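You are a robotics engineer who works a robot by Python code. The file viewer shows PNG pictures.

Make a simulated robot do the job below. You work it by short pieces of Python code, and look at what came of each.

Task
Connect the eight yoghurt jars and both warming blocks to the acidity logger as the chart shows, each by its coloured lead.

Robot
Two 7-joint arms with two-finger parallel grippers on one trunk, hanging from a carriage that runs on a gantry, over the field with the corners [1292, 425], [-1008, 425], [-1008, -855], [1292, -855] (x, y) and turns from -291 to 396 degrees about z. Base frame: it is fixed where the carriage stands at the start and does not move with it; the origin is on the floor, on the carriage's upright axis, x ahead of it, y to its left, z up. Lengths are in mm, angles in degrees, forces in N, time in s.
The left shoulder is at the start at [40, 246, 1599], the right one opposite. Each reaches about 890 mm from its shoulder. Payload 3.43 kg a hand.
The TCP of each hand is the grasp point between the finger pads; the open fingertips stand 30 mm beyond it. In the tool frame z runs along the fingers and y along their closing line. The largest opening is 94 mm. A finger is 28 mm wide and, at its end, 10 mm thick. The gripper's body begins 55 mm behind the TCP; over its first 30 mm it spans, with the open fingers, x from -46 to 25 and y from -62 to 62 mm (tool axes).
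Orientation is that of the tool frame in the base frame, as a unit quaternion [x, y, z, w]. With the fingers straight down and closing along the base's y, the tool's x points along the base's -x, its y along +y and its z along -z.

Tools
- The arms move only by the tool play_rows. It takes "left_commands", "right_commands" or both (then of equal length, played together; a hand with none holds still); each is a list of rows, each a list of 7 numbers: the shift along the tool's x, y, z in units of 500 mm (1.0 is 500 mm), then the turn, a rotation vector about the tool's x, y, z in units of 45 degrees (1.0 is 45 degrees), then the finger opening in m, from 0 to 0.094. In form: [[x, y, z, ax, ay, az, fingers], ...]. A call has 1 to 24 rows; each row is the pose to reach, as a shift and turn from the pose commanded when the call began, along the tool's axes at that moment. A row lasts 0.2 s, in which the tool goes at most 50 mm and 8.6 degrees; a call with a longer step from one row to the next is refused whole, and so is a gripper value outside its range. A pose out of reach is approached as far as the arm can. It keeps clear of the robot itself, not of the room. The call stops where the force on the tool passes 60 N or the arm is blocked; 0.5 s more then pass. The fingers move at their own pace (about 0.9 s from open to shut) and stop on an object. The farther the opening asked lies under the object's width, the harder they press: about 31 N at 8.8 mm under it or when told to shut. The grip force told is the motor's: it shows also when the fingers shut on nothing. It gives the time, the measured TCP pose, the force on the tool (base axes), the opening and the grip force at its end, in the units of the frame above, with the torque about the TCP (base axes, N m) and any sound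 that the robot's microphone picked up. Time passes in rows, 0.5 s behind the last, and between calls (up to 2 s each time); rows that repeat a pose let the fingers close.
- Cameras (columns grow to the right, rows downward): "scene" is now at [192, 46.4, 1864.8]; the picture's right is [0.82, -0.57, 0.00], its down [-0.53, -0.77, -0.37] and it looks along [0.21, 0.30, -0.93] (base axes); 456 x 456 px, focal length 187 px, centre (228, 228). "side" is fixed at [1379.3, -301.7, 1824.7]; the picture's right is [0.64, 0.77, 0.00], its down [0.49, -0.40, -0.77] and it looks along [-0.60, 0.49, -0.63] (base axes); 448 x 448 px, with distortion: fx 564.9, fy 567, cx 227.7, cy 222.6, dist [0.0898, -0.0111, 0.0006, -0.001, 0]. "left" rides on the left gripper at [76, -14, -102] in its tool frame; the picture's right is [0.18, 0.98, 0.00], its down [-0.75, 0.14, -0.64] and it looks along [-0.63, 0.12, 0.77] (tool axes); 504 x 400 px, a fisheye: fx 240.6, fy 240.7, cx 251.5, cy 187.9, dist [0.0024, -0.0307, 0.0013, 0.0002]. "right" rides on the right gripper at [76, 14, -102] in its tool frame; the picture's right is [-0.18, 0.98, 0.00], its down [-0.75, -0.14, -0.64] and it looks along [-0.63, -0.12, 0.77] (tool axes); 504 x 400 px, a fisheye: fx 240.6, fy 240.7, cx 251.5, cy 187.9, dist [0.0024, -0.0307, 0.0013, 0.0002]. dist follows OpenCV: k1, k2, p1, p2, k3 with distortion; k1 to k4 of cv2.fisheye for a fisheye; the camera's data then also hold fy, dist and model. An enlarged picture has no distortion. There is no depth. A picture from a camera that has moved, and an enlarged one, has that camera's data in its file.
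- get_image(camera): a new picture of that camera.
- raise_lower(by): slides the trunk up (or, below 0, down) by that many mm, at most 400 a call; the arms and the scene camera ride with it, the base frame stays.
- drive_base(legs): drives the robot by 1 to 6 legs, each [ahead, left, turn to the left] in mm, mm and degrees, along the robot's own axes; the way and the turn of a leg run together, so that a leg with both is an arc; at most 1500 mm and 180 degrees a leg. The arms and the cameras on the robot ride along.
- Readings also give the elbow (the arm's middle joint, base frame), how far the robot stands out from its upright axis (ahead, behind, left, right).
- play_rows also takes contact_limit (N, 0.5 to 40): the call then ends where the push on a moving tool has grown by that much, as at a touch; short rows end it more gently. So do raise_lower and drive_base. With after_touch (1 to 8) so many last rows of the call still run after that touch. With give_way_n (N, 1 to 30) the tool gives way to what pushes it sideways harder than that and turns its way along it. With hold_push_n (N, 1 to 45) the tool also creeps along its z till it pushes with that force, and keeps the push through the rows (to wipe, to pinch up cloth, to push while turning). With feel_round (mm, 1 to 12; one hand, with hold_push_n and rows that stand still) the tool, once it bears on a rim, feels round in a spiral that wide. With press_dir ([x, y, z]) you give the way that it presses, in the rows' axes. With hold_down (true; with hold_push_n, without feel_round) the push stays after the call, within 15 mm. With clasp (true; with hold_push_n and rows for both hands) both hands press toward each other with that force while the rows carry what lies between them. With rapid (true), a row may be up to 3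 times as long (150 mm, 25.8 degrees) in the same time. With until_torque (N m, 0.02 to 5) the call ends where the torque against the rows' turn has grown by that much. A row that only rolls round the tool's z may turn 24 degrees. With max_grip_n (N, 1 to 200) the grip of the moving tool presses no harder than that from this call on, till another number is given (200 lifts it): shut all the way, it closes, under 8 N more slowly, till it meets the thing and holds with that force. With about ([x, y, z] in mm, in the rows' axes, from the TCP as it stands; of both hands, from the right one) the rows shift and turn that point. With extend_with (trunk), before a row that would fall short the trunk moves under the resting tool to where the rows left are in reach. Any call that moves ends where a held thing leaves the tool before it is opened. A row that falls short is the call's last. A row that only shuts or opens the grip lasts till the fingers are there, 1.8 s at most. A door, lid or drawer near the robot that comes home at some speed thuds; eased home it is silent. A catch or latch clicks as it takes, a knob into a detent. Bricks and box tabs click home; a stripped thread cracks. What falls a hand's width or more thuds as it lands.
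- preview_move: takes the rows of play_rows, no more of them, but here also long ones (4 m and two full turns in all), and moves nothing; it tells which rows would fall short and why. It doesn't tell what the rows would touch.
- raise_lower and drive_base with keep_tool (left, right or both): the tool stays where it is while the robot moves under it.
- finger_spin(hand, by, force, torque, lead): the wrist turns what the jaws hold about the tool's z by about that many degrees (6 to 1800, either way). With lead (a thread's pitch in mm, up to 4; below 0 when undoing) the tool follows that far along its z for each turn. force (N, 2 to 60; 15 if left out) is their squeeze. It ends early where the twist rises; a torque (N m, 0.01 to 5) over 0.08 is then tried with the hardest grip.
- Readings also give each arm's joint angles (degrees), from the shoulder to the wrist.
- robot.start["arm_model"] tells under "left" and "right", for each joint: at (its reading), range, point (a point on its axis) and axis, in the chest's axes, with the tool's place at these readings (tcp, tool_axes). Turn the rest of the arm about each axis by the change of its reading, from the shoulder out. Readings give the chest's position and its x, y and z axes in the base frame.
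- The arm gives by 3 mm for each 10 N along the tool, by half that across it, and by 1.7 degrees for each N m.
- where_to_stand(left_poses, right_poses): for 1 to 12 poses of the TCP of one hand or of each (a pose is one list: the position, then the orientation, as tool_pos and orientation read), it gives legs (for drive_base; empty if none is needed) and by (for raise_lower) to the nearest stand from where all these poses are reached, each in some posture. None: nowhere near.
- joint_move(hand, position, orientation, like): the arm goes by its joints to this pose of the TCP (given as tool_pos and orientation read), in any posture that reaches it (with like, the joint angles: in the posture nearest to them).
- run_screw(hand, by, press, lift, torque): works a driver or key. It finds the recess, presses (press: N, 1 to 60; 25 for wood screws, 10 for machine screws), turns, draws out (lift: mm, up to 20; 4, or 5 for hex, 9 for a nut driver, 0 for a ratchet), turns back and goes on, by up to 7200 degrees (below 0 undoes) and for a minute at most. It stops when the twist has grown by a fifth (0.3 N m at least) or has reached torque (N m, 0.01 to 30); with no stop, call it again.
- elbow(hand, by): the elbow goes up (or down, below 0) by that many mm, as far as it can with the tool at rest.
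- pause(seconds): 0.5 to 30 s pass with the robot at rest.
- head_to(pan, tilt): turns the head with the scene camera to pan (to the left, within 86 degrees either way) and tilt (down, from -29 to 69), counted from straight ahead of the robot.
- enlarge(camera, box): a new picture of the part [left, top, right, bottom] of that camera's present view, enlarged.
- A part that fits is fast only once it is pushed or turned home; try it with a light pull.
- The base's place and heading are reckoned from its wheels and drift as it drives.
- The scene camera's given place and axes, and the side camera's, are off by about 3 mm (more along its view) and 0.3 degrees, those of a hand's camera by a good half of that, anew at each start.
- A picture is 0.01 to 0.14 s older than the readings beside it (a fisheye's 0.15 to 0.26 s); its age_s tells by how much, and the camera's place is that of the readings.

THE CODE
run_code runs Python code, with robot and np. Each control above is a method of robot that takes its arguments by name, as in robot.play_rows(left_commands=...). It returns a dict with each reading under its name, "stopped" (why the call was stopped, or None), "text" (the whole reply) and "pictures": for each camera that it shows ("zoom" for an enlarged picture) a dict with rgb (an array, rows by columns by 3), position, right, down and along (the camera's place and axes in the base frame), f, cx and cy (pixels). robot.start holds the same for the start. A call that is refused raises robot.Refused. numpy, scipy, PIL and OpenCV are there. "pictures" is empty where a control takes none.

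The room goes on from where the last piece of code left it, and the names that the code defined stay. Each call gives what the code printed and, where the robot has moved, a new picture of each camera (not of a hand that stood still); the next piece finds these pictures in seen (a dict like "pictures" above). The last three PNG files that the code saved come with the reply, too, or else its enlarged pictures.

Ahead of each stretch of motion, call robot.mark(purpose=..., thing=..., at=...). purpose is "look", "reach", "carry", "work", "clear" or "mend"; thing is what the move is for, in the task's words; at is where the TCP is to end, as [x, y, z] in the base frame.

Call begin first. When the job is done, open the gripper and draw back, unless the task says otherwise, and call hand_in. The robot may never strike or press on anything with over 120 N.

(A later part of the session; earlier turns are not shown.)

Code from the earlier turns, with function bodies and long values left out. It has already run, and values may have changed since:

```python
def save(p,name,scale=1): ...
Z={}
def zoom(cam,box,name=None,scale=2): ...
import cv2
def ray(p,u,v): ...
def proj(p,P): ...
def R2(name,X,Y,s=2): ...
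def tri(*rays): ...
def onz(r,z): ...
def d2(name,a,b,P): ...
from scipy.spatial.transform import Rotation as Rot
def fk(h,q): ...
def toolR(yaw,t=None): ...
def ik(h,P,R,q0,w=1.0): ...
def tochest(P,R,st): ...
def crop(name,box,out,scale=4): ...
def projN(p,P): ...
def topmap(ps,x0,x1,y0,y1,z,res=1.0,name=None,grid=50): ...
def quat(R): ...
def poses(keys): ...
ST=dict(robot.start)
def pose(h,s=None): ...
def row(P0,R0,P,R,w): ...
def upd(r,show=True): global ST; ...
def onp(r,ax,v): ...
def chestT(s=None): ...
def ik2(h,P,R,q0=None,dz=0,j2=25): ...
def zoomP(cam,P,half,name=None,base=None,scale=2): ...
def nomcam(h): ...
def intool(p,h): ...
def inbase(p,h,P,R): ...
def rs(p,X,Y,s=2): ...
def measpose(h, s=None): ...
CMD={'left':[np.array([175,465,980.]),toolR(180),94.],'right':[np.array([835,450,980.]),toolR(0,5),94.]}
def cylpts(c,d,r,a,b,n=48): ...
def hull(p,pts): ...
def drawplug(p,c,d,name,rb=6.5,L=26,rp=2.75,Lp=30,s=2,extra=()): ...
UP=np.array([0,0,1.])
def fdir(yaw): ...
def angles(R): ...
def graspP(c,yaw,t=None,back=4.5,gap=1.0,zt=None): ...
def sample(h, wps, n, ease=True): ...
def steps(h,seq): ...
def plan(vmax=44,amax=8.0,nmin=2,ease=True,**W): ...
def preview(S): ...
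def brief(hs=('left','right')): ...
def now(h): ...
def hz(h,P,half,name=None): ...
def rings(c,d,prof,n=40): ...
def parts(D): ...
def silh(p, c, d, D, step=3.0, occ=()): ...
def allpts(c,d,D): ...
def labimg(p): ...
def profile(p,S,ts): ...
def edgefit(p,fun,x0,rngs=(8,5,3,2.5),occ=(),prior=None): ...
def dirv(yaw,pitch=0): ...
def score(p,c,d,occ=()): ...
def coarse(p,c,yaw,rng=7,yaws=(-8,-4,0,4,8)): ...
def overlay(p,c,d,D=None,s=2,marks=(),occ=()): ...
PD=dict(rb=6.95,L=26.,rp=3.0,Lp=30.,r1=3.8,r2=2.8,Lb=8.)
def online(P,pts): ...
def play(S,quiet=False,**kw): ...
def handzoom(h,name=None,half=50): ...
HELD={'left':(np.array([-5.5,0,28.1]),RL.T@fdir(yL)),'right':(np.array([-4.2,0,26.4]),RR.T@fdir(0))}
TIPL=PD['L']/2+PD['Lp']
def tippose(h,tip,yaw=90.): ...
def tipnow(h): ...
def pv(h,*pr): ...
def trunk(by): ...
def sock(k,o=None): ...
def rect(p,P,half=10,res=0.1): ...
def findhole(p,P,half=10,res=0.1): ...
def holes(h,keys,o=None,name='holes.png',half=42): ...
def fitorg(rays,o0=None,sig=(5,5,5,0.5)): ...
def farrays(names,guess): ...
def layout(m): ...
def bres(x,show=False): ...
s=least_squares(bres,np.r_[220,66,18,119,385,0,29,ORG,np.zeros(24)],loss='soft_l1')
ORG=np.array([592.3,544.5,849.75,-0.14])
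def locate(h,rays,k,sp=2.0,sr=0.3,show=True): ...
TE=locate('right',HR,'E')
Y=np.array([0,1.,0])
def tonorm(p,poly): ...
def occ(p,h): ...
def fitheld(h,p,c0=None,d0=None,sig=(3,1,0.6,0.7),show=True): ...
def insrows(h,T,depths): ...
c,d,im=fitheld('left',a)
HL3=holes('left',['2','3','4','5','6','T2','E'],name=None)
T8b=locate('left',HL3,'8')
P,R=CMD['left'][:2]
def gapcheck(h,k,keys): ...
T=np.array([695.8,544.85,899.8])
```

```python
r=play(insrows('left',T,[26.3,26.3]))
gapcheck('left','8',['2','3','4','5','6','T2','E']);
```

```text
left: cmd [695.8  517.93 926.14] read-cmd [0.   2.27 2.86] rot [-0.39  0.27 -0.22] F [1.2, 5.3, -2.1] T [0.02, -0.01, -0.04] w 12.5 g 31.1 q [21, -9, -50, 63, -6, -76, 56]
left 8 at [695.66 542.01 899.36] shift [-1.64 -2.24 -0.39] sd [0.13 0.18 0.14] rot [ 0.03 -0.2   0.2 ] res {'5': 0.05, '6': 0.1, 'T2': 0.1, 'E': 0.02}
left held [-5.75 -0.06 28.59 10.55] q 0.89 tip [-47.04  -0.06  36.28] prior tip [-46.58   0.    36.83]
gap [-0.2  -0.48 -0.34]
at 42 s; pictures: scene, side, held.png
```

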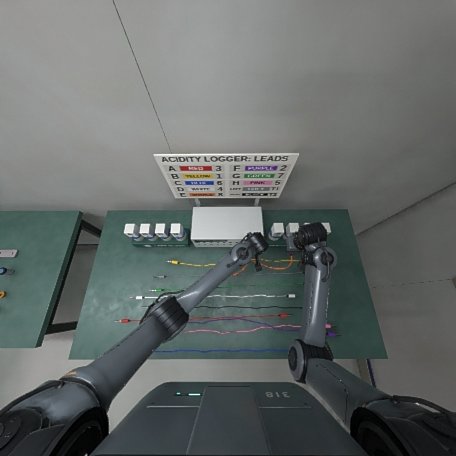

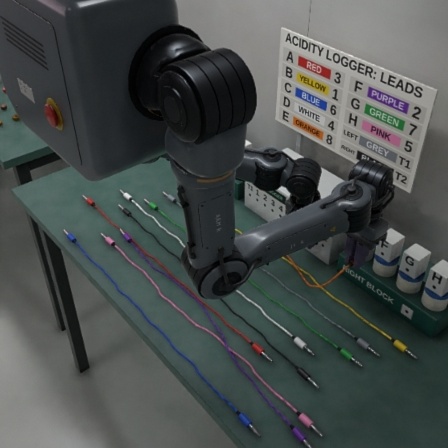

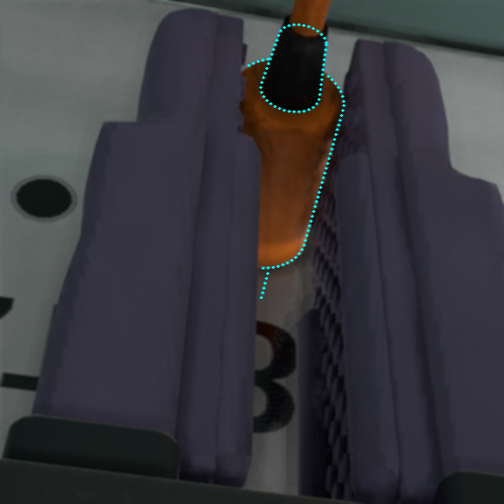

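```python
def corr(p,e):
    Re=Rot.from_rotvec(np.radians(e[3:])).as_matrix(); q=dict(p); q['position']=p['position']+e[:3]
    for k in('right','down','along'): q[k]=Re@p[k]
    return q
eS=s.x[11:17].copy(); eC=s.x[17:23].copy()
G={'yellow':((343,463,173),(1019.5,469,0)),'grey':((288,397,181),(968,414,1)),'green':((284,337,181),(963,366,2)),'white':((202,306,180),(881,312,0)),'black':((260,267,180),(941,263,-1)),
   'red':((156,213,181),(836,233,1)),'purple':((353,211,174),(1027,161,-2)),'pink':((337,169,182),(1015,192,0)),'blue':((262,100,180),(941,103,0))}
PL_={}
for k,g in G.items():
    for h,(x,y,yaw) in zip(('left','right'),g):
        c0=np.array([x-2.,y+4,857]); res=[]
        for tl,e in((Z['scene_tiles0'],eC),(Z['side_tiles0'],eS)):
            ps=[corr(p,e) for p in tl]; m=[min(*(proj(p,c0)),*(p['rgb'].shape[0]-proj(p,c0))) for p in ps]; p=ps[int(np.argmax(m))]
            c,yy=coarse(p,c0,yaw,rng=5,yaws=(-3,0,3)); xx,q=edgefit(p,lambda x:(np.array([x[0],x[1],857.]),dirv(x[2]),PD),[c[0],c[1],yy],rngs=(3,2)); res.append(xx)
        PL_[k,h]=np.mean(res,0); print(k,h,*res)
```

```text
yellow left [340.19 468.24 170.09] [341.62 467.56 169.11]
yellow right [1016.21  472.18   -0.14] [1016.99  470.99   -0.78]
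grey left [284.72 402.22 179.34] [286.36 400.97 179.48]
grey right [963.72 417.1    2.21] [964.31 415.83   1.32]
green left [280.34 341.51 183.63] [283.32 340.69 179.99]
green right [958.83 368.46   3.15] [959.75 367.05   2.04]
white left [196.95 310.78 181.86] [199.9  310.04 178.49]
white right [877.   315.02   1.06] [875.97 313.54  -0.6 ]
black left [255.99 270.57 180.88] [260.17 269.08 176.33]
black right [935.07 264.67   0.13] [938.72 262.68  -1.88]
red left [151.45 217.02 182.83] [155.48 216.29 180.32]
red right [830.35 235.31   1.7 ] [832.86 233.71   1.29]
purple left [349.12 215.07 171.88] [350.24 213.93 173.74]
purple right [1020.59  163.49   -3.36] [1022.26  162.03   -4.36]
pink left [333.31 173.36 181.48] [336.48 171.68 182.49]
pink right [1009.31  193.84    1.32] [1010.81  192.23    0.89]
blue left [257.46 103.63 181.44] [261.03 102.67 179.43]
blue right [935.85 106.31   0.36] [936.92 104.51   0.01]
at 42 s; pictures: none, as the robot has not moved
```

```python
ZT=849.5
def hover(k,h,dz=17,w=28):
    x,y,yaw=PL_[k,h]; return graspP((x,y),yaw)+dz*UP,toolR(yaw),w
P,R=tippose('left',T+27.6*Y)
robot.mark(purpose='clear',thing='orange lead',at=(P+40*UP).tolist())
play({'left':[(P,R,0),(P,R,23)]},quiet=True); print(ST['left_width'],ST['left_force'])
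Ph,Rh,w=hover('grey','left'); Pr,Rr=tippose('right',TE-8*Y)
S=plan(left=[(0.16,P+[0,-6,36],R,23),(0.4,[610,450,990],toolR(105),28),(0.8,[330,405,970],toolR(170),28),(1,Ph,Rh,28)],
       right=[(0.35,CMD['right'][0]+[-3,0,0],Rr,0),(0.85,Pr+[3,-8,1],Rr,0),(1,Pr,Rr,0)])
t=preview(S); print(len(S['left']),t)
if t.startswith('every') and ST['left_width']>20:
    robot.mark(purpose='carry',thing='orange lead to jar E; left hand to the grey lead',at=Pr.tolist())
    play(S)
    H=holes('right',['5','6','7','T2','F','G','H','R'],name='hr.png'); TE=locate('right',H,'E')
    a=handzoom('right'); c,d,im=fitheld('right',a); print('err',TE-tipnow('right'))
```

```text
23.1 [0.4, -0.1, 0.2]
32 every row is in reach
left: cmd [296.28 401.49 899.76] read-cmd [0.62 0.51 1.34] rot [-0.16  0.06  0.14] F [0.1, 0.3, 0.0] T [0.0, -0.02, 0.0] w 27.6 g 0.1 q [-14, 14, -14, 100, 24, -86, 83]
right: cmd [813.67 508.55 995.45] read-cmd [0.63 1.25 1.15] rot [0.08 0.08 0.08] F [-0.4, 0.6, -0.1] T [0.0, -0.02, 0.03] w 12.5 g 30.9 q [2, -5, 4, 98, -25, -102, 20]
right 5 off [1.33 0.   2.27] r 3.59 q 0.77
right 6 off [0.89 0.   1.98] r 3.63 q 0.92
right 7 off [0.79 0.   2.18] r 3.62 q 0.98
right T2 off [0.21 0.   2.1 ] r 3.62 q 1.00
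right F off [-1.2   0.    1.49] r 3.63 q 0.92
right G off [-1.82  0.    1.4 ] r 3.64 q 1.00
right H off [-2.3   0.    1.26] r 3.63 q 0.98
right R off [-1.92  0.    1.92] r 3.67 q 1.00
right E at [812.91 563.15 968.99] shift [-0.43  1.19  0.24] sd [0.17 0.16 0.11] rot [-0.14  0.03 -0.  ] res {'5': 0.05, '6': 0.09, '7': 0.04, 'T2': 0.02, 'F': 0.08, 'G': 0.04, 'H': 0.04, 'R': 0.08}
right held [-4.94 -0.1  27.8  -0.44] q 0.78 tip [-46.94  -0.1   27.48] prior tip [-46.2   0.   26.4]
err [-0.76  8.4  -0.07]
at 51 s; pictures: scene, right, left, side, hr.png
```

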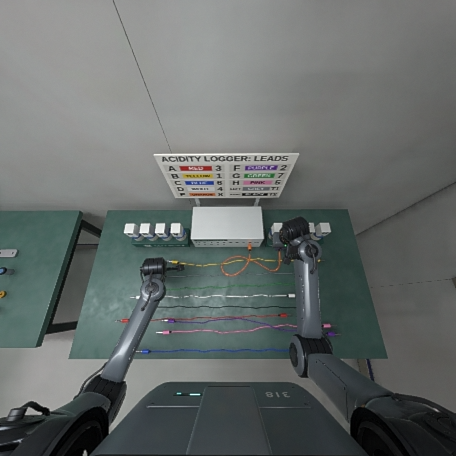

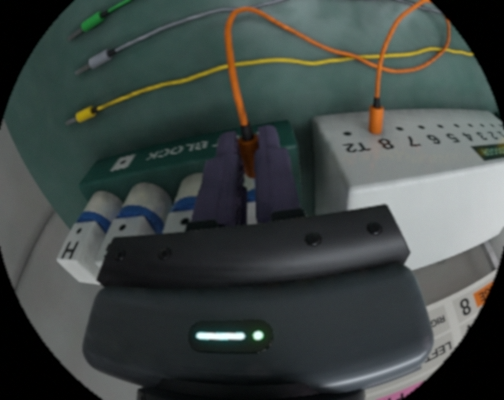

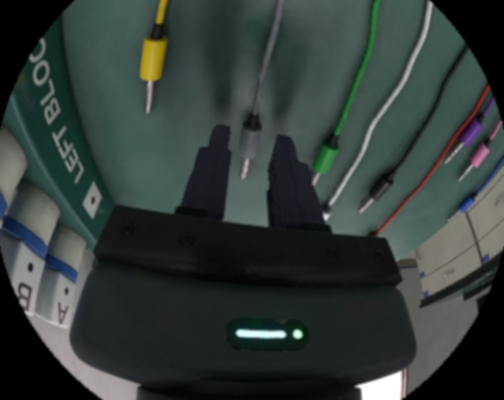

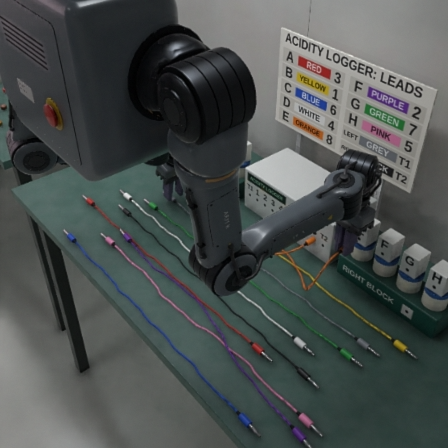

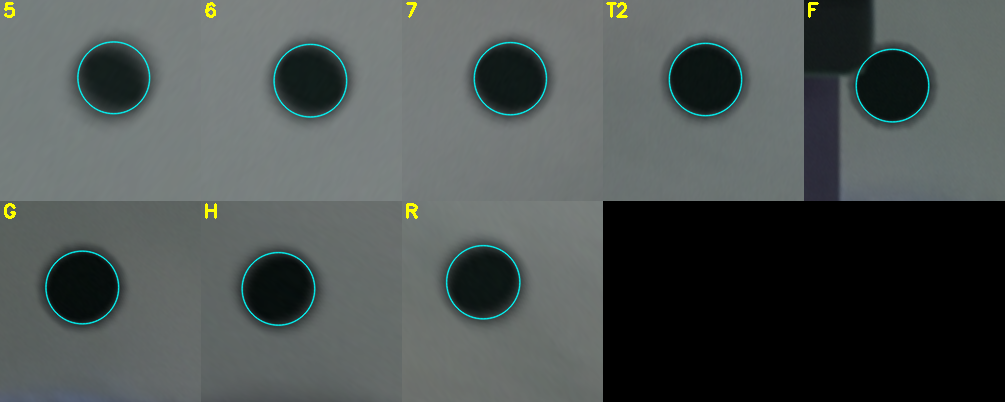

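```python
T=TE+[0,0,0.4]
robot.mark(purpose='work',thing='orange lead into jar E',at=tippose('right',T+29*Y)[0].tolist())
j0=zoom('side',[335,205,410,280]) 
r=play(insrows('right',T,[-5,-2,0,1.5,3,5,8,12]),contact_limit=14)
print('depth',tipnow('right')-T)
j1=zoom('side',[335,205,410,280]); save(np.hstack([j0['rgb'],j1['rgb']]),'jar.png')
```

```text
right: cmd [812.91 528.95 995.79] read-cmd [-0.41  0.25  1.71] rot [0.24 0.08 0.08] F [-0.6, -3.6, 3.9] T [0.09, 0.02, 0.0] w 12.5 g 31.3 q [6, -4, 4, 95, -24, -101, 20]
depth [ 0. 12.  0.]
at 53 s; pictures: scene, right, side, jar.png
```

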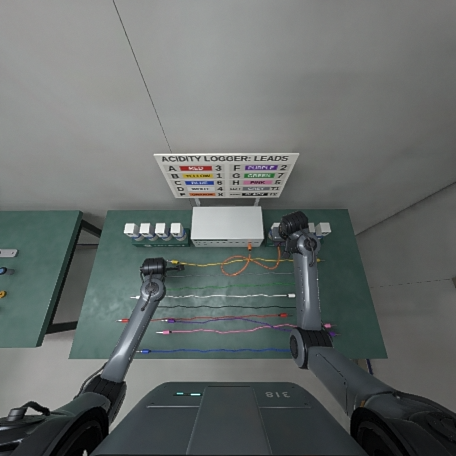

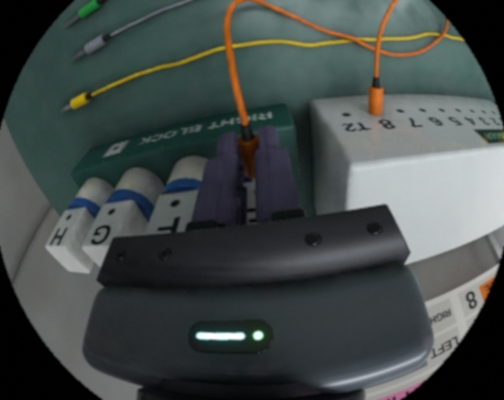

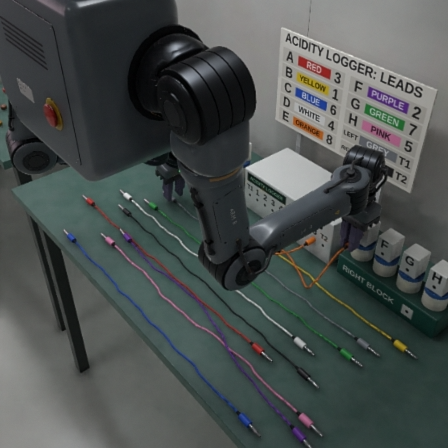

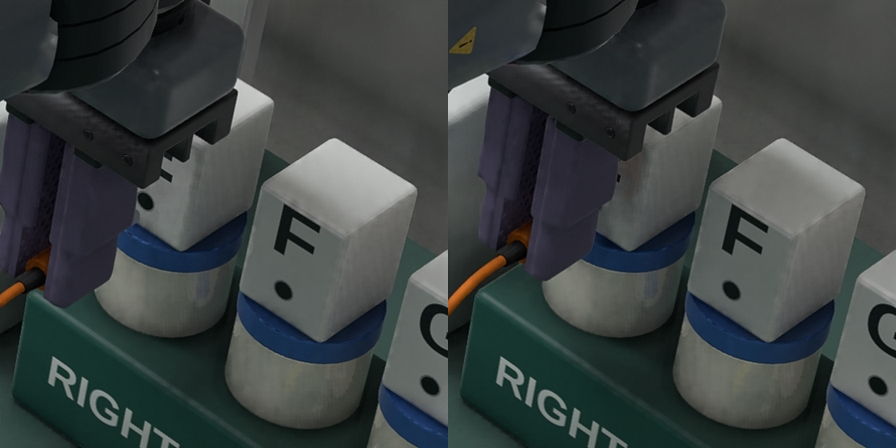

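```python
T=T+[0,0,0.8]
r=play(insrows('right',T,[16,20,24,27,29,31,32.5,34]),contact_limit=16)
print('depth',tipnow('right')-T)
gapcheck('right','E',['6','7','T2','F','G','H','R']);
```

```text
>> heard: snap
right: cmd [812.91 550.95 996.59] read-cmd [-0.11 -5.75  0.91] rot [-0.41  0.08  0.16] F [-2.2, -14.7, 5.3] T [-0.09, 0.02, 0.01] w 12.5 g 30.7 q [9, -4, 3, 91, -24, -101, 20]
depth [ 0. 34.  0.]
right E at [812.72 568.32 969.05] shift [-0.62  6.36  0.3 ] sd [0.63 0.86 1.15] rot [ 0.03  0.01 -0.22] res {'F': 0.05, 'G': 0.15, 'H': 0.1}
right held [-5.02 -0.15 27.77 -0.93] q 0.81 tip [-47.01  -0.15  27.09] prior tip [-46.2   0.   26.4]
gap [-0.34 -0.64  0.03]
at 55 s; pictures: scene, right, side, held.png
```

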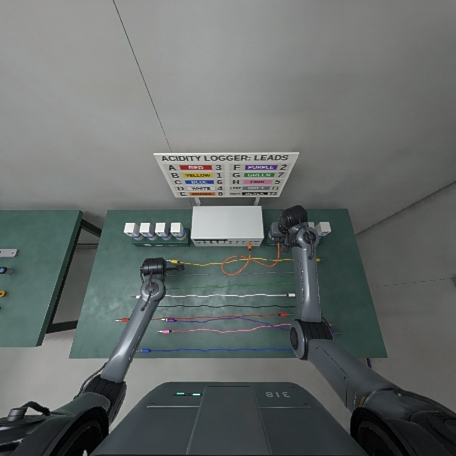

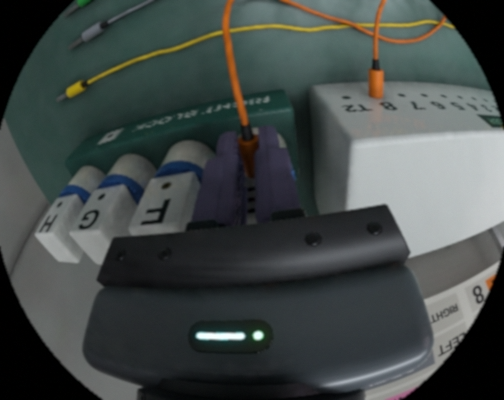

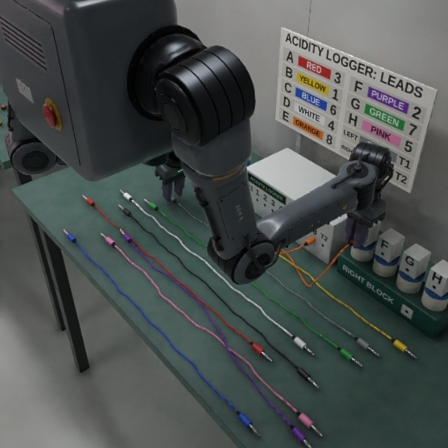

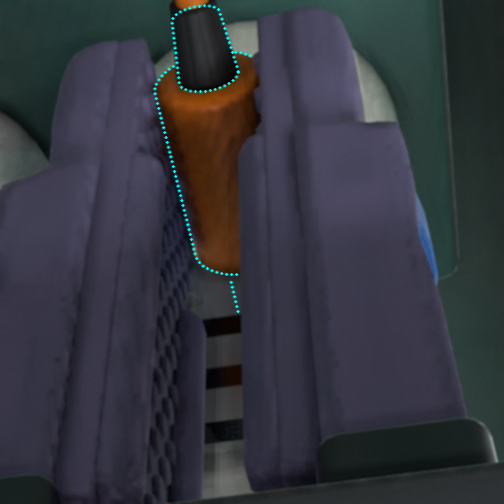

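```python
robot.mark(purpose='work',thing='orange lead in jar E, light pull',at=tippose('right',T+27*Y)[0].tolist())
r=play(insrows('right',T,[29.5,26.8]))
if ST['right_force'][1]>1.8:
    P,R=tippose('right',T+28.2*Y)
    robot.mark(purpose='clear',thing='orange lead',at=(P+25*UP).tolist())
    play({'right':[(P,R,0),(P,R,24)]},quiet=True); print(ST['right_width'],ST['right_force'])
    Ph,Rh,w=hover('grey','right')
    S=plan(right=[(0.15,P+[0,-10,24],R,24),(0.42,[865,490,1025],toolR(62,10),28),(0.8,[945,420,960],toolR(10),28),(1,Ph,Rh,28)])
    t=preview(S); print(len(S['right']),t)
    if t.startswith('every'):
        robot.mark(purpose='reach',thing='grey lead',at=Ph.tolist())
        play(S)
def seeplug(h,k,rng=6):
    x,y,yaw=PL_[k,h]; c0=np.array([x,y,ZT+7]); p=hz(h,c0+8*fdir(yaw),58)
    c,yy=coarse(p,c0,yaw,rng=rng,yaws=(-6,-3,0,3,6))
    x,q=edgefit(p,lambda x:(np.array([x[0],x[1],ZT+7]),dirv(x[2]),PD),[c[0],c[1],yy])
    x2,q2=edgefit(p,lambda x:(x[:3],dirv(x[3]),PD),[x[0],x[1],ZT+7,x[2]],rngs=(4,3,2.5))
    print(h,k,'fixed z',x,'%.2f'%q,'free z',x2,'%.2f'%q2)
    return x,x2,overlay(p,x2[:3],dirv(x2[3]),s=1)
fl=seeplug('left','grey'); fr=seeplug('right','grey'); save(np.hstack([fl[2],fr[2]]),'fit.png')
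```

```text
right: cmd [812.91 543.75 996.59] read-cmd [-0.11  1.15  0.61] rot [ 0.16 -0.    0.  ] F [0.3, 2.5, -1.6] T [-0.07, 0.0, 0.02] w 12.5 g 31.0 q [8, -4, 3, 92, -24, -100, 20]
24.5 [-0.5, 0.0, -0.4]
26 every row is in reach
right: cmd [953.28 416.14 899.76] read-cmd [0.02 0.66 0.24] rot [-0.05  0.05 -0.16] F [-0.5, 0.0, 0.2] T [0.0, 0.02, 0.03] w 28.5 g 0.0 q [-14, 11, -1, 97, 11, -84, 81]
left grey fixed z [284.89 402.11 180.73] 0.77 free z [284.37 402.04 855.87 180.72] 0.75
right grey fixed z [965.69 418.65   1.69] 0.95 free z [965.27 418.68 857.     1.66] 0.96
at 62 s; pictures: scene, right, side, fit.png
```

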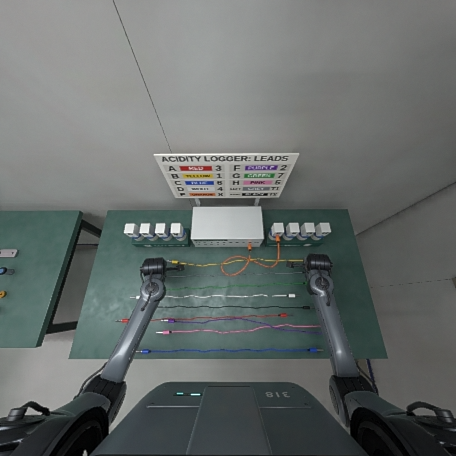

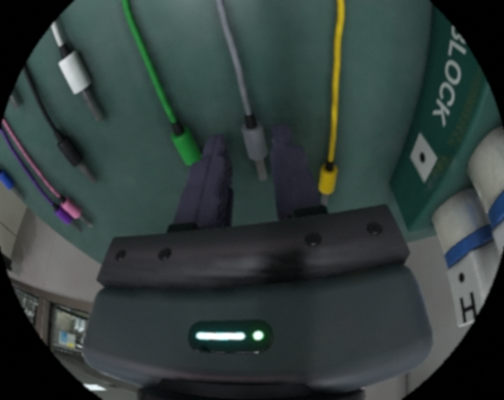

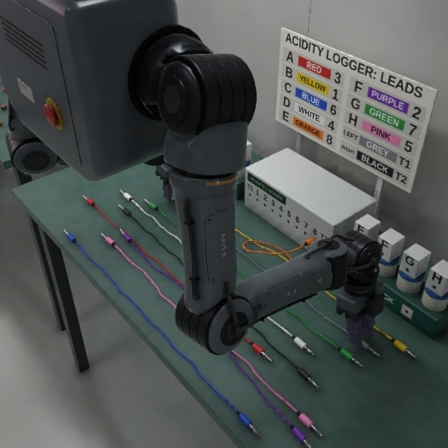

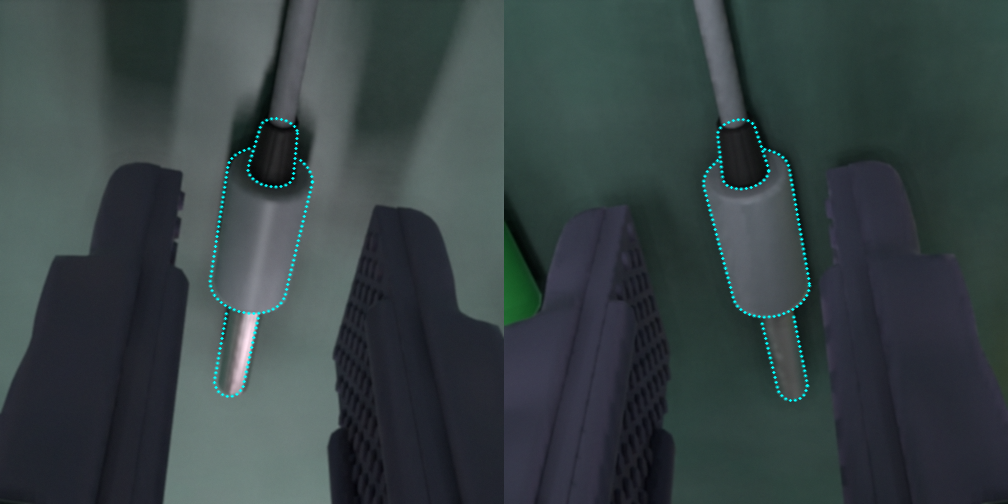

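```python
def grip(k,fits,gap=0.9,w=28,hands=('left','right')):
    W={}
    for h in hands:
        x=fits[h]; P=graspP(x[:2],x[3],gap=gap,zt=x[2]-7); R=toolR(x[3])
        W[h]=[(P+dz*UP,R,w) for dz in (11,5,1.5,0)]
    robot.mark(purpose='reach',thing=k+' lead',at=W[hands[0]][-1][0].tolist())
    play(W,quiet=True); ims=[]
    for h in hands:
        x=fits[h]; p=handzoom(h); P,R=CMD[h][:2]
        c,yy=coarse(p,x[:3],x[3],rng=2.5,yaws=(0,))
        x2,q2=edgefit(p,lambda x:(x[:3],dirv(x[3]),PD),[*c,x[3]],rngs=(5,3,2.5),prior=lambda y:np.repeat((y[2]-x[2])/0.7,4)*.5)
        c=R.T@(x2[:3]-P); print(h,'F',ST[h+'_force'],'pre-close',c,'yaw off %.1f q %.2f'%(x2[3]-x[3],q2)); c[1]=0
        HELD[h]=(c,R.T@fdir(x[3]))
    play({h:[(CMD[h][0],CMD[h][1],0)] for h in hands})
    for h in hands:
        c,d,im=fitheld(h,handzoom(h)); ims.append(im)
    save(np.hstack(ims),'held.png')
def scenemap(name='map.png',box=(100,1100,60,580),res=0.9):
    p0=robot.get_image(camera='scene')['pictures']['scene']; tl=[]
    for x in np.arange(box[0]+125,box[1],250):
        for y in np.arange(box[2]+130,box[3],260):
            u,v=proj(p0,[x,y,852]); tl.append(zoom('scene',[u-42,v-42,u+42,v+42]))
    topmap([p0]+tl,*box,852,res,name,100)
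scenemap()
grip('grey',{'left':fl[1],'right':fr[1]})
```

```text
left F [-0.4, -0.4, -0.3] pre-close [-5.36  0.04 29.65] yaw off 0.8 q 0.87
right F [-0.2, 0.6, -0.8] pre-close [-4.56 -0.72 28.77] yaw off -0.2 q 0.95
  >> left_mean force: [0.17, 0.03, 0.04] | right_mean force: [0.18, -0.06, 0.11]
left: cmd [295.11 402.18 882.03] read-cmd [1.69 0.92 2.47] rot [-0.29  0.06 -0.23] F [-0.8, -0.5, 0.5] T [-0.02, 0.02, 0.02] w 12.0 g 30.9 q [-14, 12, -13, 96, 24, -83, 82]
right: cmd [954.53 418.37 883.15] read-cmd [-0.33  0.83 -0.65] rot [-0.07  0.05  0.06] F [0.3, 0.2, 0.7] T [0.0, 0.01, 0.03] w 12.5 g 31.1 q [-12, 11, -1, 94, 11, -81, 81]
left held [-5.46 -0.21 28.77 11.45] q 0.85 tip [-46.62  -0.21  37.11] prior tip [-46.44  -0.    38.39]
right held [-5.87 -0.03 28.26 11.45] q 0.87 tip [-47.04  -0.03  36.59] prior tip [-45.65   0.    37.5 ]
at 64 s; pictures: scene, right, left, side, map.png, held.png
```

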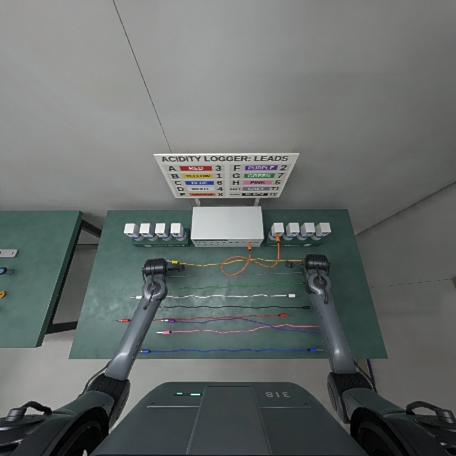

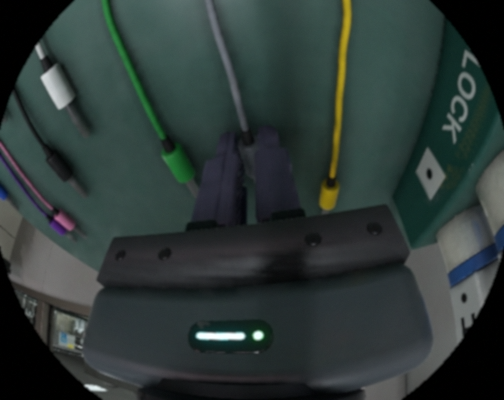

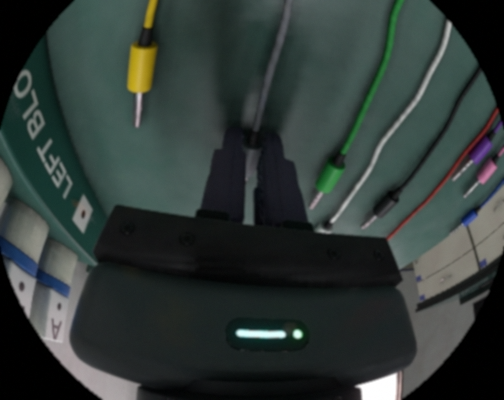

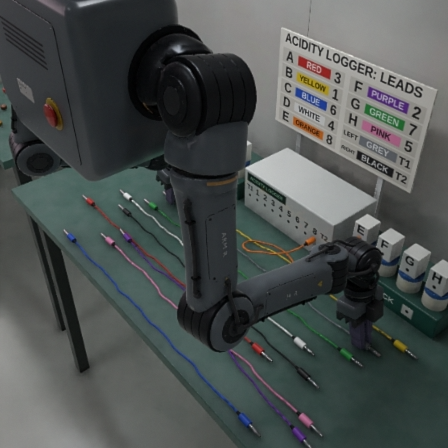

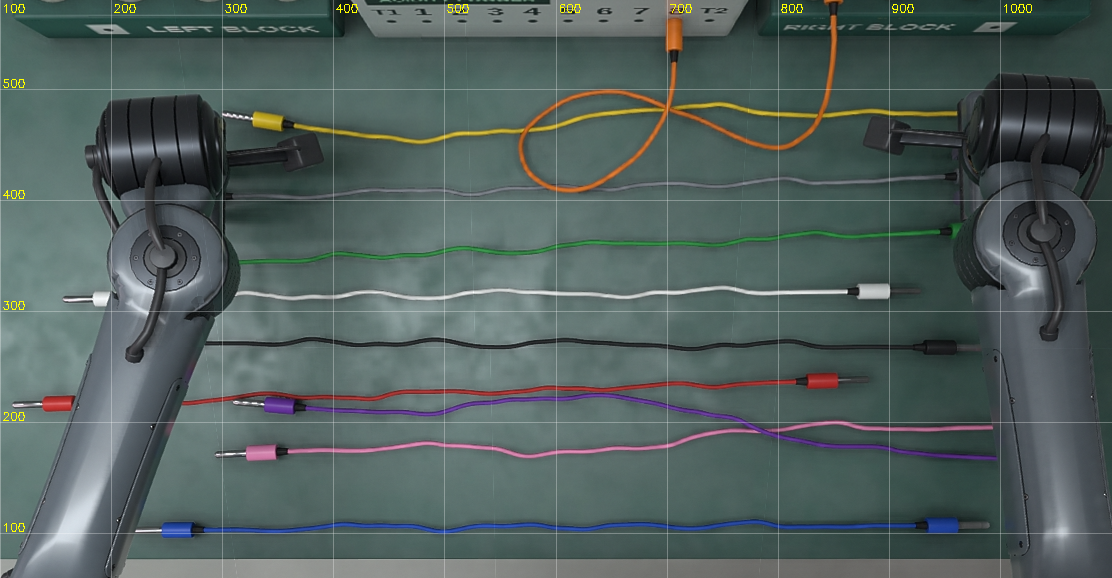

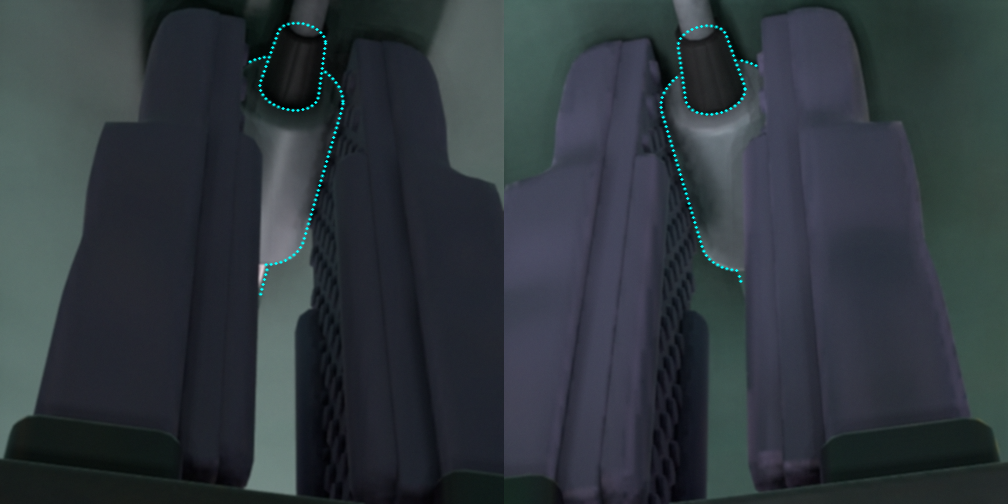

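```python
def sethold(h,show=True):
    p=handzoom(h); c,d,im=fitheld(h,p,show=show); c=c+[0,0,0.3]; c[1]=0
    tip=c+TIPL*d; d0=HELD0[h]; HELD[h]=(tip-TIPL*d0,d0); return im
HELD0={h:HELD[h][1].copy() for h in HELD}
for h in HELD: sethold(h)
OFFS={'left':np.array([-0.8,0.3,0.]),'right':np.array([-0.3,1.0,0.3])}
def standoff(h,k,d=10): return tippose(h,sock(k)+OFFS[h]-d*Y)
Pl,Rl=standoff('left','L'); Pr,Rr=standoff('right','T1')
L0,R0=CMD['left'],CMD['right']
S=plan(left=[(0.12,L0[0]+[5,-12,28],L0[1],0),(0.3,L0[0]+[0,-40,75],toolR(165),0),(0.62,[240,400,960],toolR(115),0),(0.88,Pl+[2,-22,6],Rl,0),(1,Pl,Rl,0)],
       right=[(0.12,R0[0]+[-6,-12,28],R0[1],0),(0.3,[880,365,985],toolR(18),0),(0.62,[600,385,1000],toolR(68),0),(0.88,Pr+[10,-25,10],Rr,0),(1,Pr,Rr,0)])
t=preview(S); print(len(S['left']),t)
if t.startswith('every'):
    robot.mark(purpose='carry',thing='grey lead',at=Pl.tolist())
    play(S)
```

```text
left held [-5.43 -0.21 28.76 11.4 ] q 0.85 tip [-46.61  -0.21  37.06] prior tip [-46.44  -0.    38.39]
right held [-5.9  -0.03 28.3  11.41] q 0.87 tip [-47.07  -0.03  36.61] prior tip [-45.65   0.    37.5 ]
29 every row is in reach
left: cmd [205.5  482.39 904.6 ] read-cmd [1.3  0.91 1.  ] rot [-0.31 -0.01  0.08] F [0.5, 0.1, -0.1] T [0.06, 0.03, -0.02] w 12.0 g 31.0 q [-3, 1, 27, 89, -29, -74, 2]
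right: cmd [457.   482.11 926.37] read-cmd [-0.5  -1.21  0.03] rot [ 0.02  0.   -0.  ] F [-0.4, 0.2, 0.5] T [0.04, -0.01, 0.04] w 12.5 g 30.3 q [25, -11, -58, 61, -22, -75, 80]
at 71 s; pictures: scene, right, left, side, 265_zoom.png, 266_zoom.png
```

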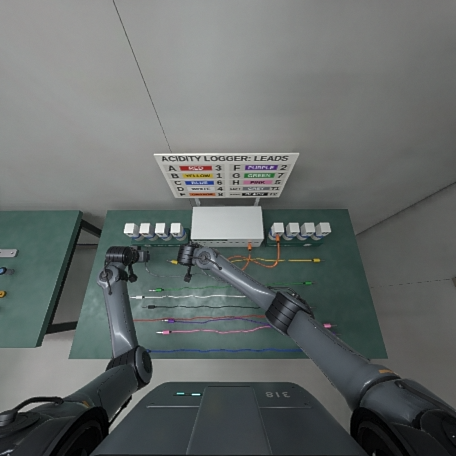

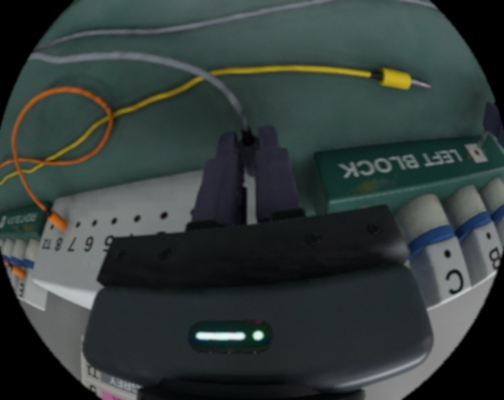

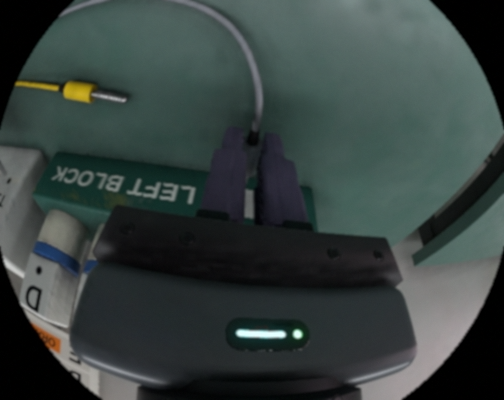

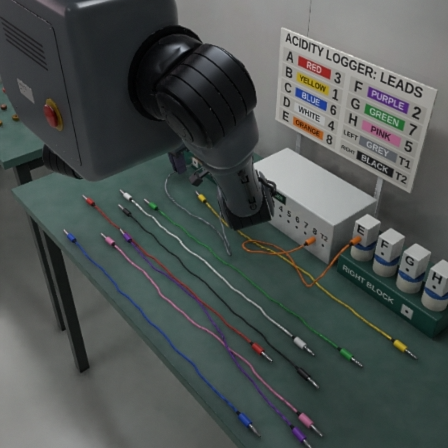

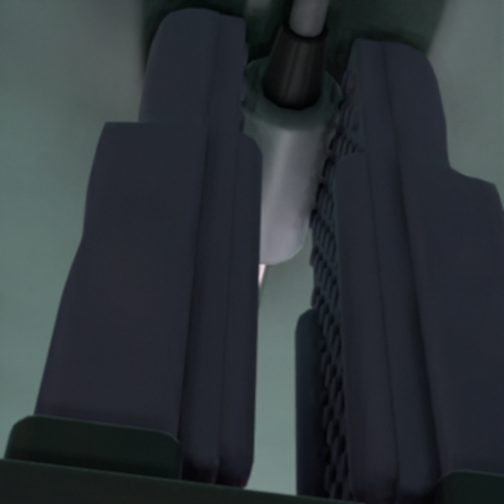

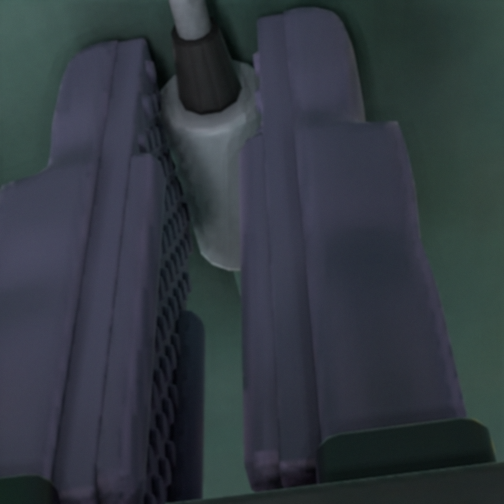

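```python
import io,contextlib
def qholes(h,keys,o=None,name=None):
    with contextlib.redirect_stdout(io.StringIO()): return holes(h,keys,o=o,name=name)
HR=qholes('right',['1','2','3','4','5','6','C','B','A','L'],name='hr.png'); TR=locate('right',HR,'T1'); TLr=locate('right',HR,'L')
HL=qholes('left',['T1','1','2','D','C']); 
if HL: TL=locate('left',HL,'L')
for h in HELD: sethold(h)
def facemap(ps,x0,x1,z0,z1,y,res=0.2):
    X,Zz=np.meshgrid(np.arange(x0,x1,res),np.arange(z1,z0,-res)); Q=np.stack([X,np.full_like(X,y),Zz],-1); out=np.zeros(X.shape+(3,),np.uint8)
    for p in ps:
        u,v=projN(p,Q); hh,ww=p['rgb'].shape[:2]; ok=(u>=0)&(u<=ww-1)&(v>=0)&(v<=hh-1)
        im=cv2.remap(p['rgb'],u.astype(np.float32),v.astype(np.float32),cv2.INTER_CUBIC); out[ok]=im[ok]
    return out
Ls=sock('L')
pl=[hz('left',Ls+[dx,0,0],45) for dx in (-40,140,70,0)]; pr=[hz('right',Ls+[dx,0,0],45) for dx in (140,70,0)]
box=(Ls[0]-75,Ls[0]+175,845,910)
A=facemap(pl,*box,Ls[1],0.25); B=facemap(pr,*box,TLr[1],0.25); C=facemap([corr(Z['s_lb'],eS)],*box,Ls[1],0.25)
for im in(A,B,C): cv2.drawMarker(im,(300,int((910-Ls[2])/.25)),(255,0,255),0,20,1)
save(np.vstack([A,B,C]),'face.png')
```

```text
right T1 at [457.11 545.88 899.68] shift [-0.2   1.05 -0.07] sd [0.22 0.13 0.11] rot [-0.06  0.02 -0.03] res {'3': 0.01, '4': 0.02, '5': 0.05, '6': 0.04, 'C': 0.02, 'B': 0.05, 'L': 0.05}
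right L at [206.1  546.61 877.77] shift [-0.2   1.16  0.02] sd [0.21 0.27 0.15] rot [-0.06  0.02 -0.03] res {'3': 0.01, '4': 0.02, '5': 0.05, '6': 0.04, 'C': 0.02, 'B': 0.05, 'L': 0.05}
left L at [205.85 545.34 878.3 ] shift [-0.46 -0.11  0.55] sd [0.64 1.33 0.45] rot [0.07 0.09 0.01] res {'T1': 0.09, '1': 0.05, 'D': 0.03}
left held [-5.49 -0.15 28.69 10.99] q 0.78 tip [-46.71  -0.15  36.7 ] prior tip [-46.61   0.    37.36]
right held [-5.76  0.02 28.42 12.46] q 0.83 tip [-46.77   0.02  37.48] prior tip [-47.07   0.    36.91]
at 72 s; pictures: hr.png, face.png
```

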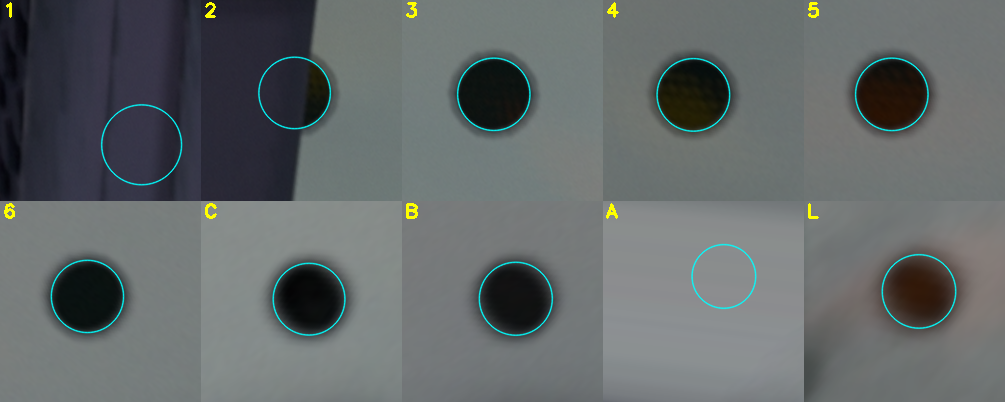

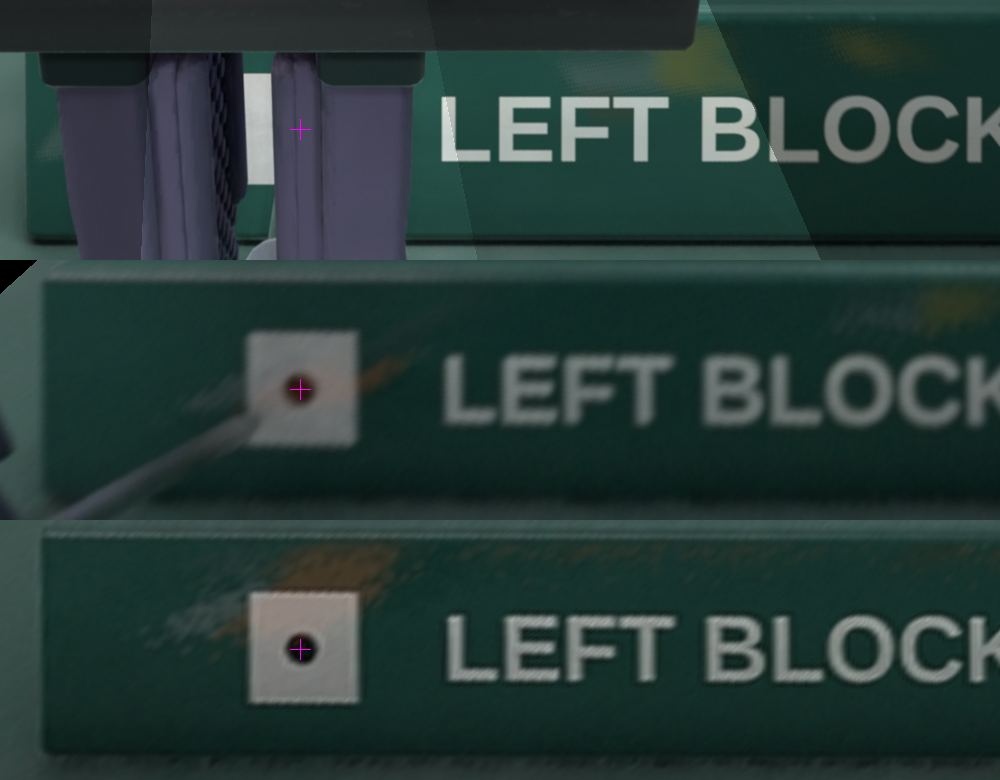

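```python
DONE={}
def insert(h,k,T,lead,limit=17):
    robot.mark(purpose='work',thing=f'{lead} lead into socket {k}',at=tippose(h,T+29*Y)[0].tolist())
    r=play(insrows(h,T,[-5,-2,0,1.5,3,5,8,12,17,22,26,29,31,32.5,34,35]),contact_limit=limit,quiet=True)
    dep=(tipnow(h)-T)[1]; F=ST[h+'_force']; snap='snap' in r['text']; print(h,k,'depth %.1f'%dep,'F',F,'snap',snap)
    if not snap: return False
    return pull(h,k,T,lead)
def pull(h,k,T,lead,d=26.5):
    robot.mark(purpose='work',thing=f'{lead} lead in socket {k}, light pull',at=tippose(h,T+d*Y)[0].tolist())
    play(insrows(h,T,[29,d]),quiet=True); F=ST[h+'_force']; print('   pull F',F)
    DONE[k]=(h,T,F)
    return F[1]>1.8
TL=sock('L')+[-0.55,-0.1,0.3]
HELD['left']=(HELD['left'][0]+[0,0,0.15],HELD['left'][1]); HELD['right']=(HELD['right'][0]-[0,0,0.3],HELD['right'][1])
ok=insert('left','L',TL,'grey')
if ok: ok=insert('right','T1',TR,'grey')
brief()
```

```text
>> stopped in row 13 (left hand): the force on the tool changed by as much as was asked; the commanded pose now lies on the row's line, as far along as the tool got
  cmd reset left 0.5
left L depth 18.4 F [-0.2, -5.1, 0.1] snap False
left: cmd [205.75 510.9  904.67] read-cmd [-0.15  0.    0.53] rot [0. 0. 0.] F [-0.2, -5.1, 0.1] T [-0.19, 0.02, 0.05] w 12.0 g 30.5 q [1, 3, 25, 84, -27, -75, 2]
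right: cmd [457.   482.11 926.37] read-cmd [-0.9  -1.51 -0.37] rot [ 0.02  0.   -0.  ] F [0.7, -0.3, 0.2] T [-0.01, -0.01, -0.01] w 12.5 g 30.8 q [25, -11, -58, 60, -22, -75, 80]
at 75 s; pictures: scene, left, side
```

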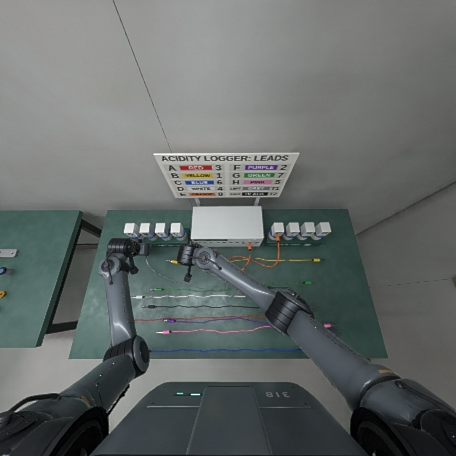

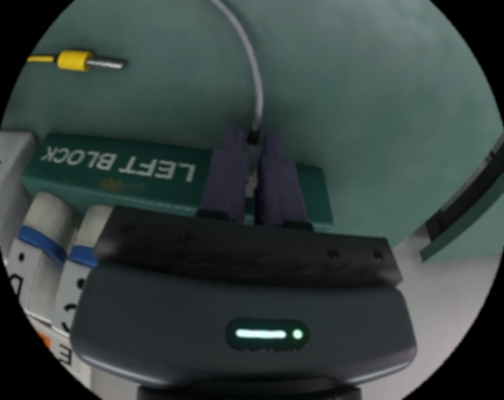

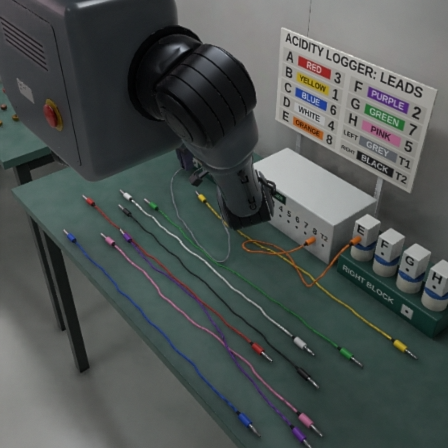

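```python
a=handzoom('left'); c,d,im=fitheld('left',a,sig=(5,1,2,5))
z=hz('right',sock('L')-15*Y+20*UP,45); 
p0=robot.get_image(camera='scene')['pictures']['scene']; u,v=proj(p0,sock('L')+40*UP); zs=zoom('scene',[u-38,v-38,u+38,v+38])
save(np.hstack([im,z['rgb']]),'held.png',1.5); save(zs,'sc.png',1.5)
```

```text
left held [-5.72 -0.05 29.19  8.96] q 0.76 tip [-47.21  -0.05  35.74] prior tip [-46.71   0.    37.15]
at 75 s; pictures: held.png, sc.png
```

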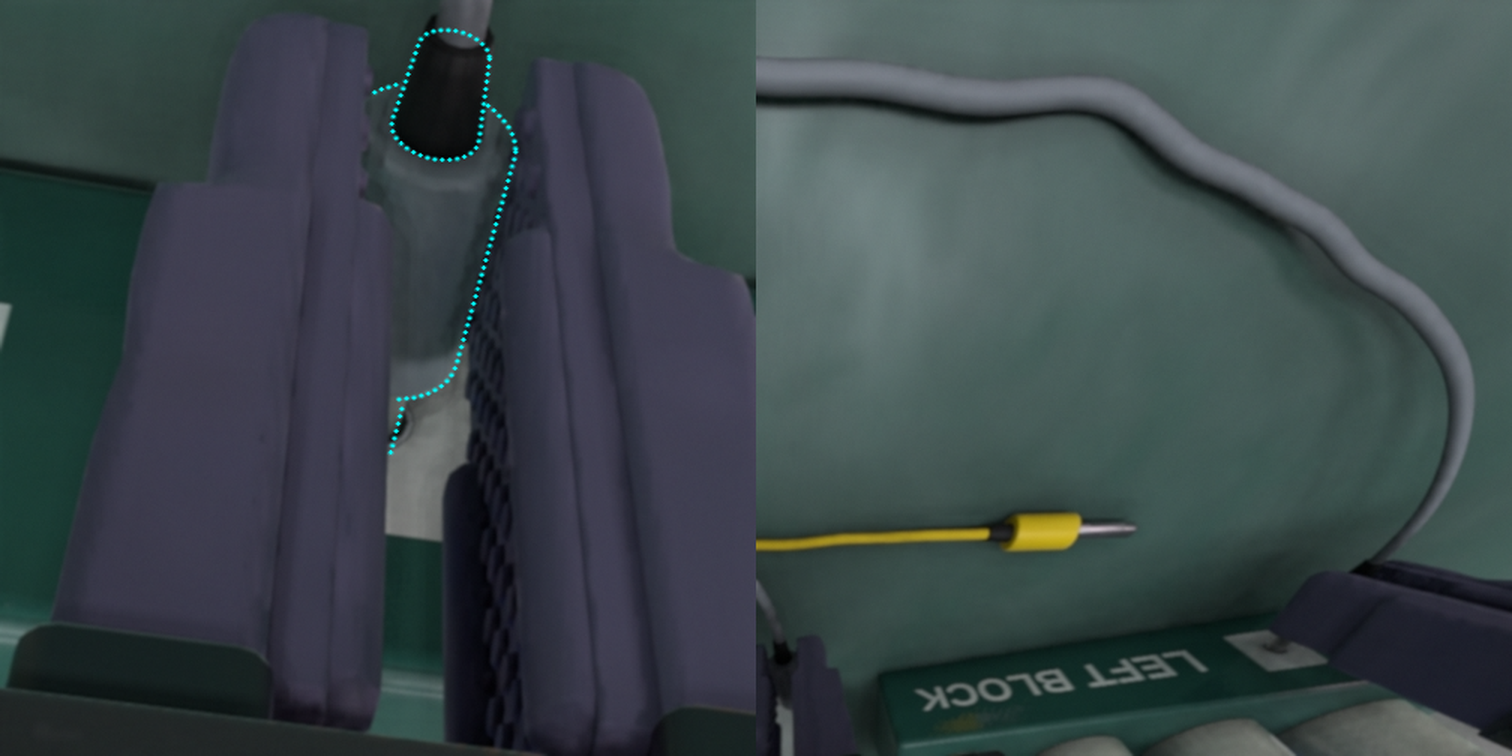

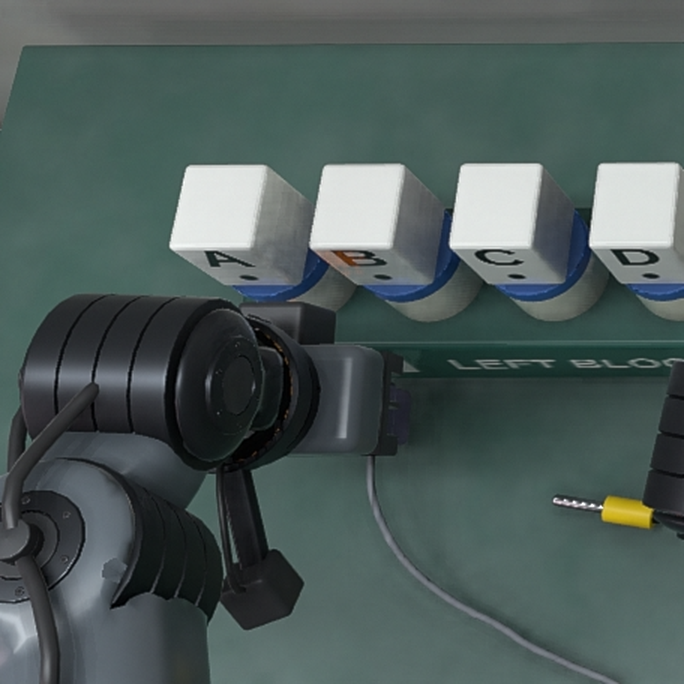

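```python
def ffrows(h,T,depths):
    return {h:[(*tippose(h,T+d*Y+np.interp(d,[2,8,20,35],[0,0.5,1.0,1.7])*UP),0) for d in depths]}
def insert(h,k,T,lead,limit=22,depths=(-5,-2,0,1.5,3,5,8,11.5,15,18.5,22,25,28,30.5,32.5,34,35)):
    robot.mark(purpose='work',thing=f'{lead} lead into socket {k}',at=tippose(h,T+29*Y)[0].tolist())
    r=play(ffrows(h,T,depths),contact_limit=limit,quiet=True)
    dep=(tipnow(h)-T)[1]; F=ST[h+'_force']; snap='snap' in r['text']; print(h,k,'depth %.1f'%dep,'F',F,'snap',snap)
    if not snap: return False
    return pull(h,k,T+0.4*UP,lead)
ok=insert('left','L',TL+0.3*UP,'grey',depths=(20,22.5,25,28,30.5,32.5,34,35),limit=18)
brief(['left']); a=handzoom('left'); c,d,im=fitheld('left',a,sig=(5,1,2,5)); save(im,'held.png')
```

```text
>> heard: snap
left L depth 35.0 F [-1.6, -13.8, 0.4] snap True
   pull F [-2.2, -1.1, -2.6]
left: cmd [205.75 518.43 905.37] read-cmd [ 0.25  0.87 -0.27] rot [ 0.67  0.17 -0.06] F [-2.2, -1.1, -2.6] T [-0.15, 0.06, 0.08] w 12.0 g 30.9 q [1, 3, 24, 84, -26, -73, 2]
left held [-5.37 -0.14 28.36 11.24] q 0.83 tip [-46.56  -0.14  36.55] prior tip [-46.71   0.    37.15]
at 78 s; pictures: scene, left, side, held.png
```

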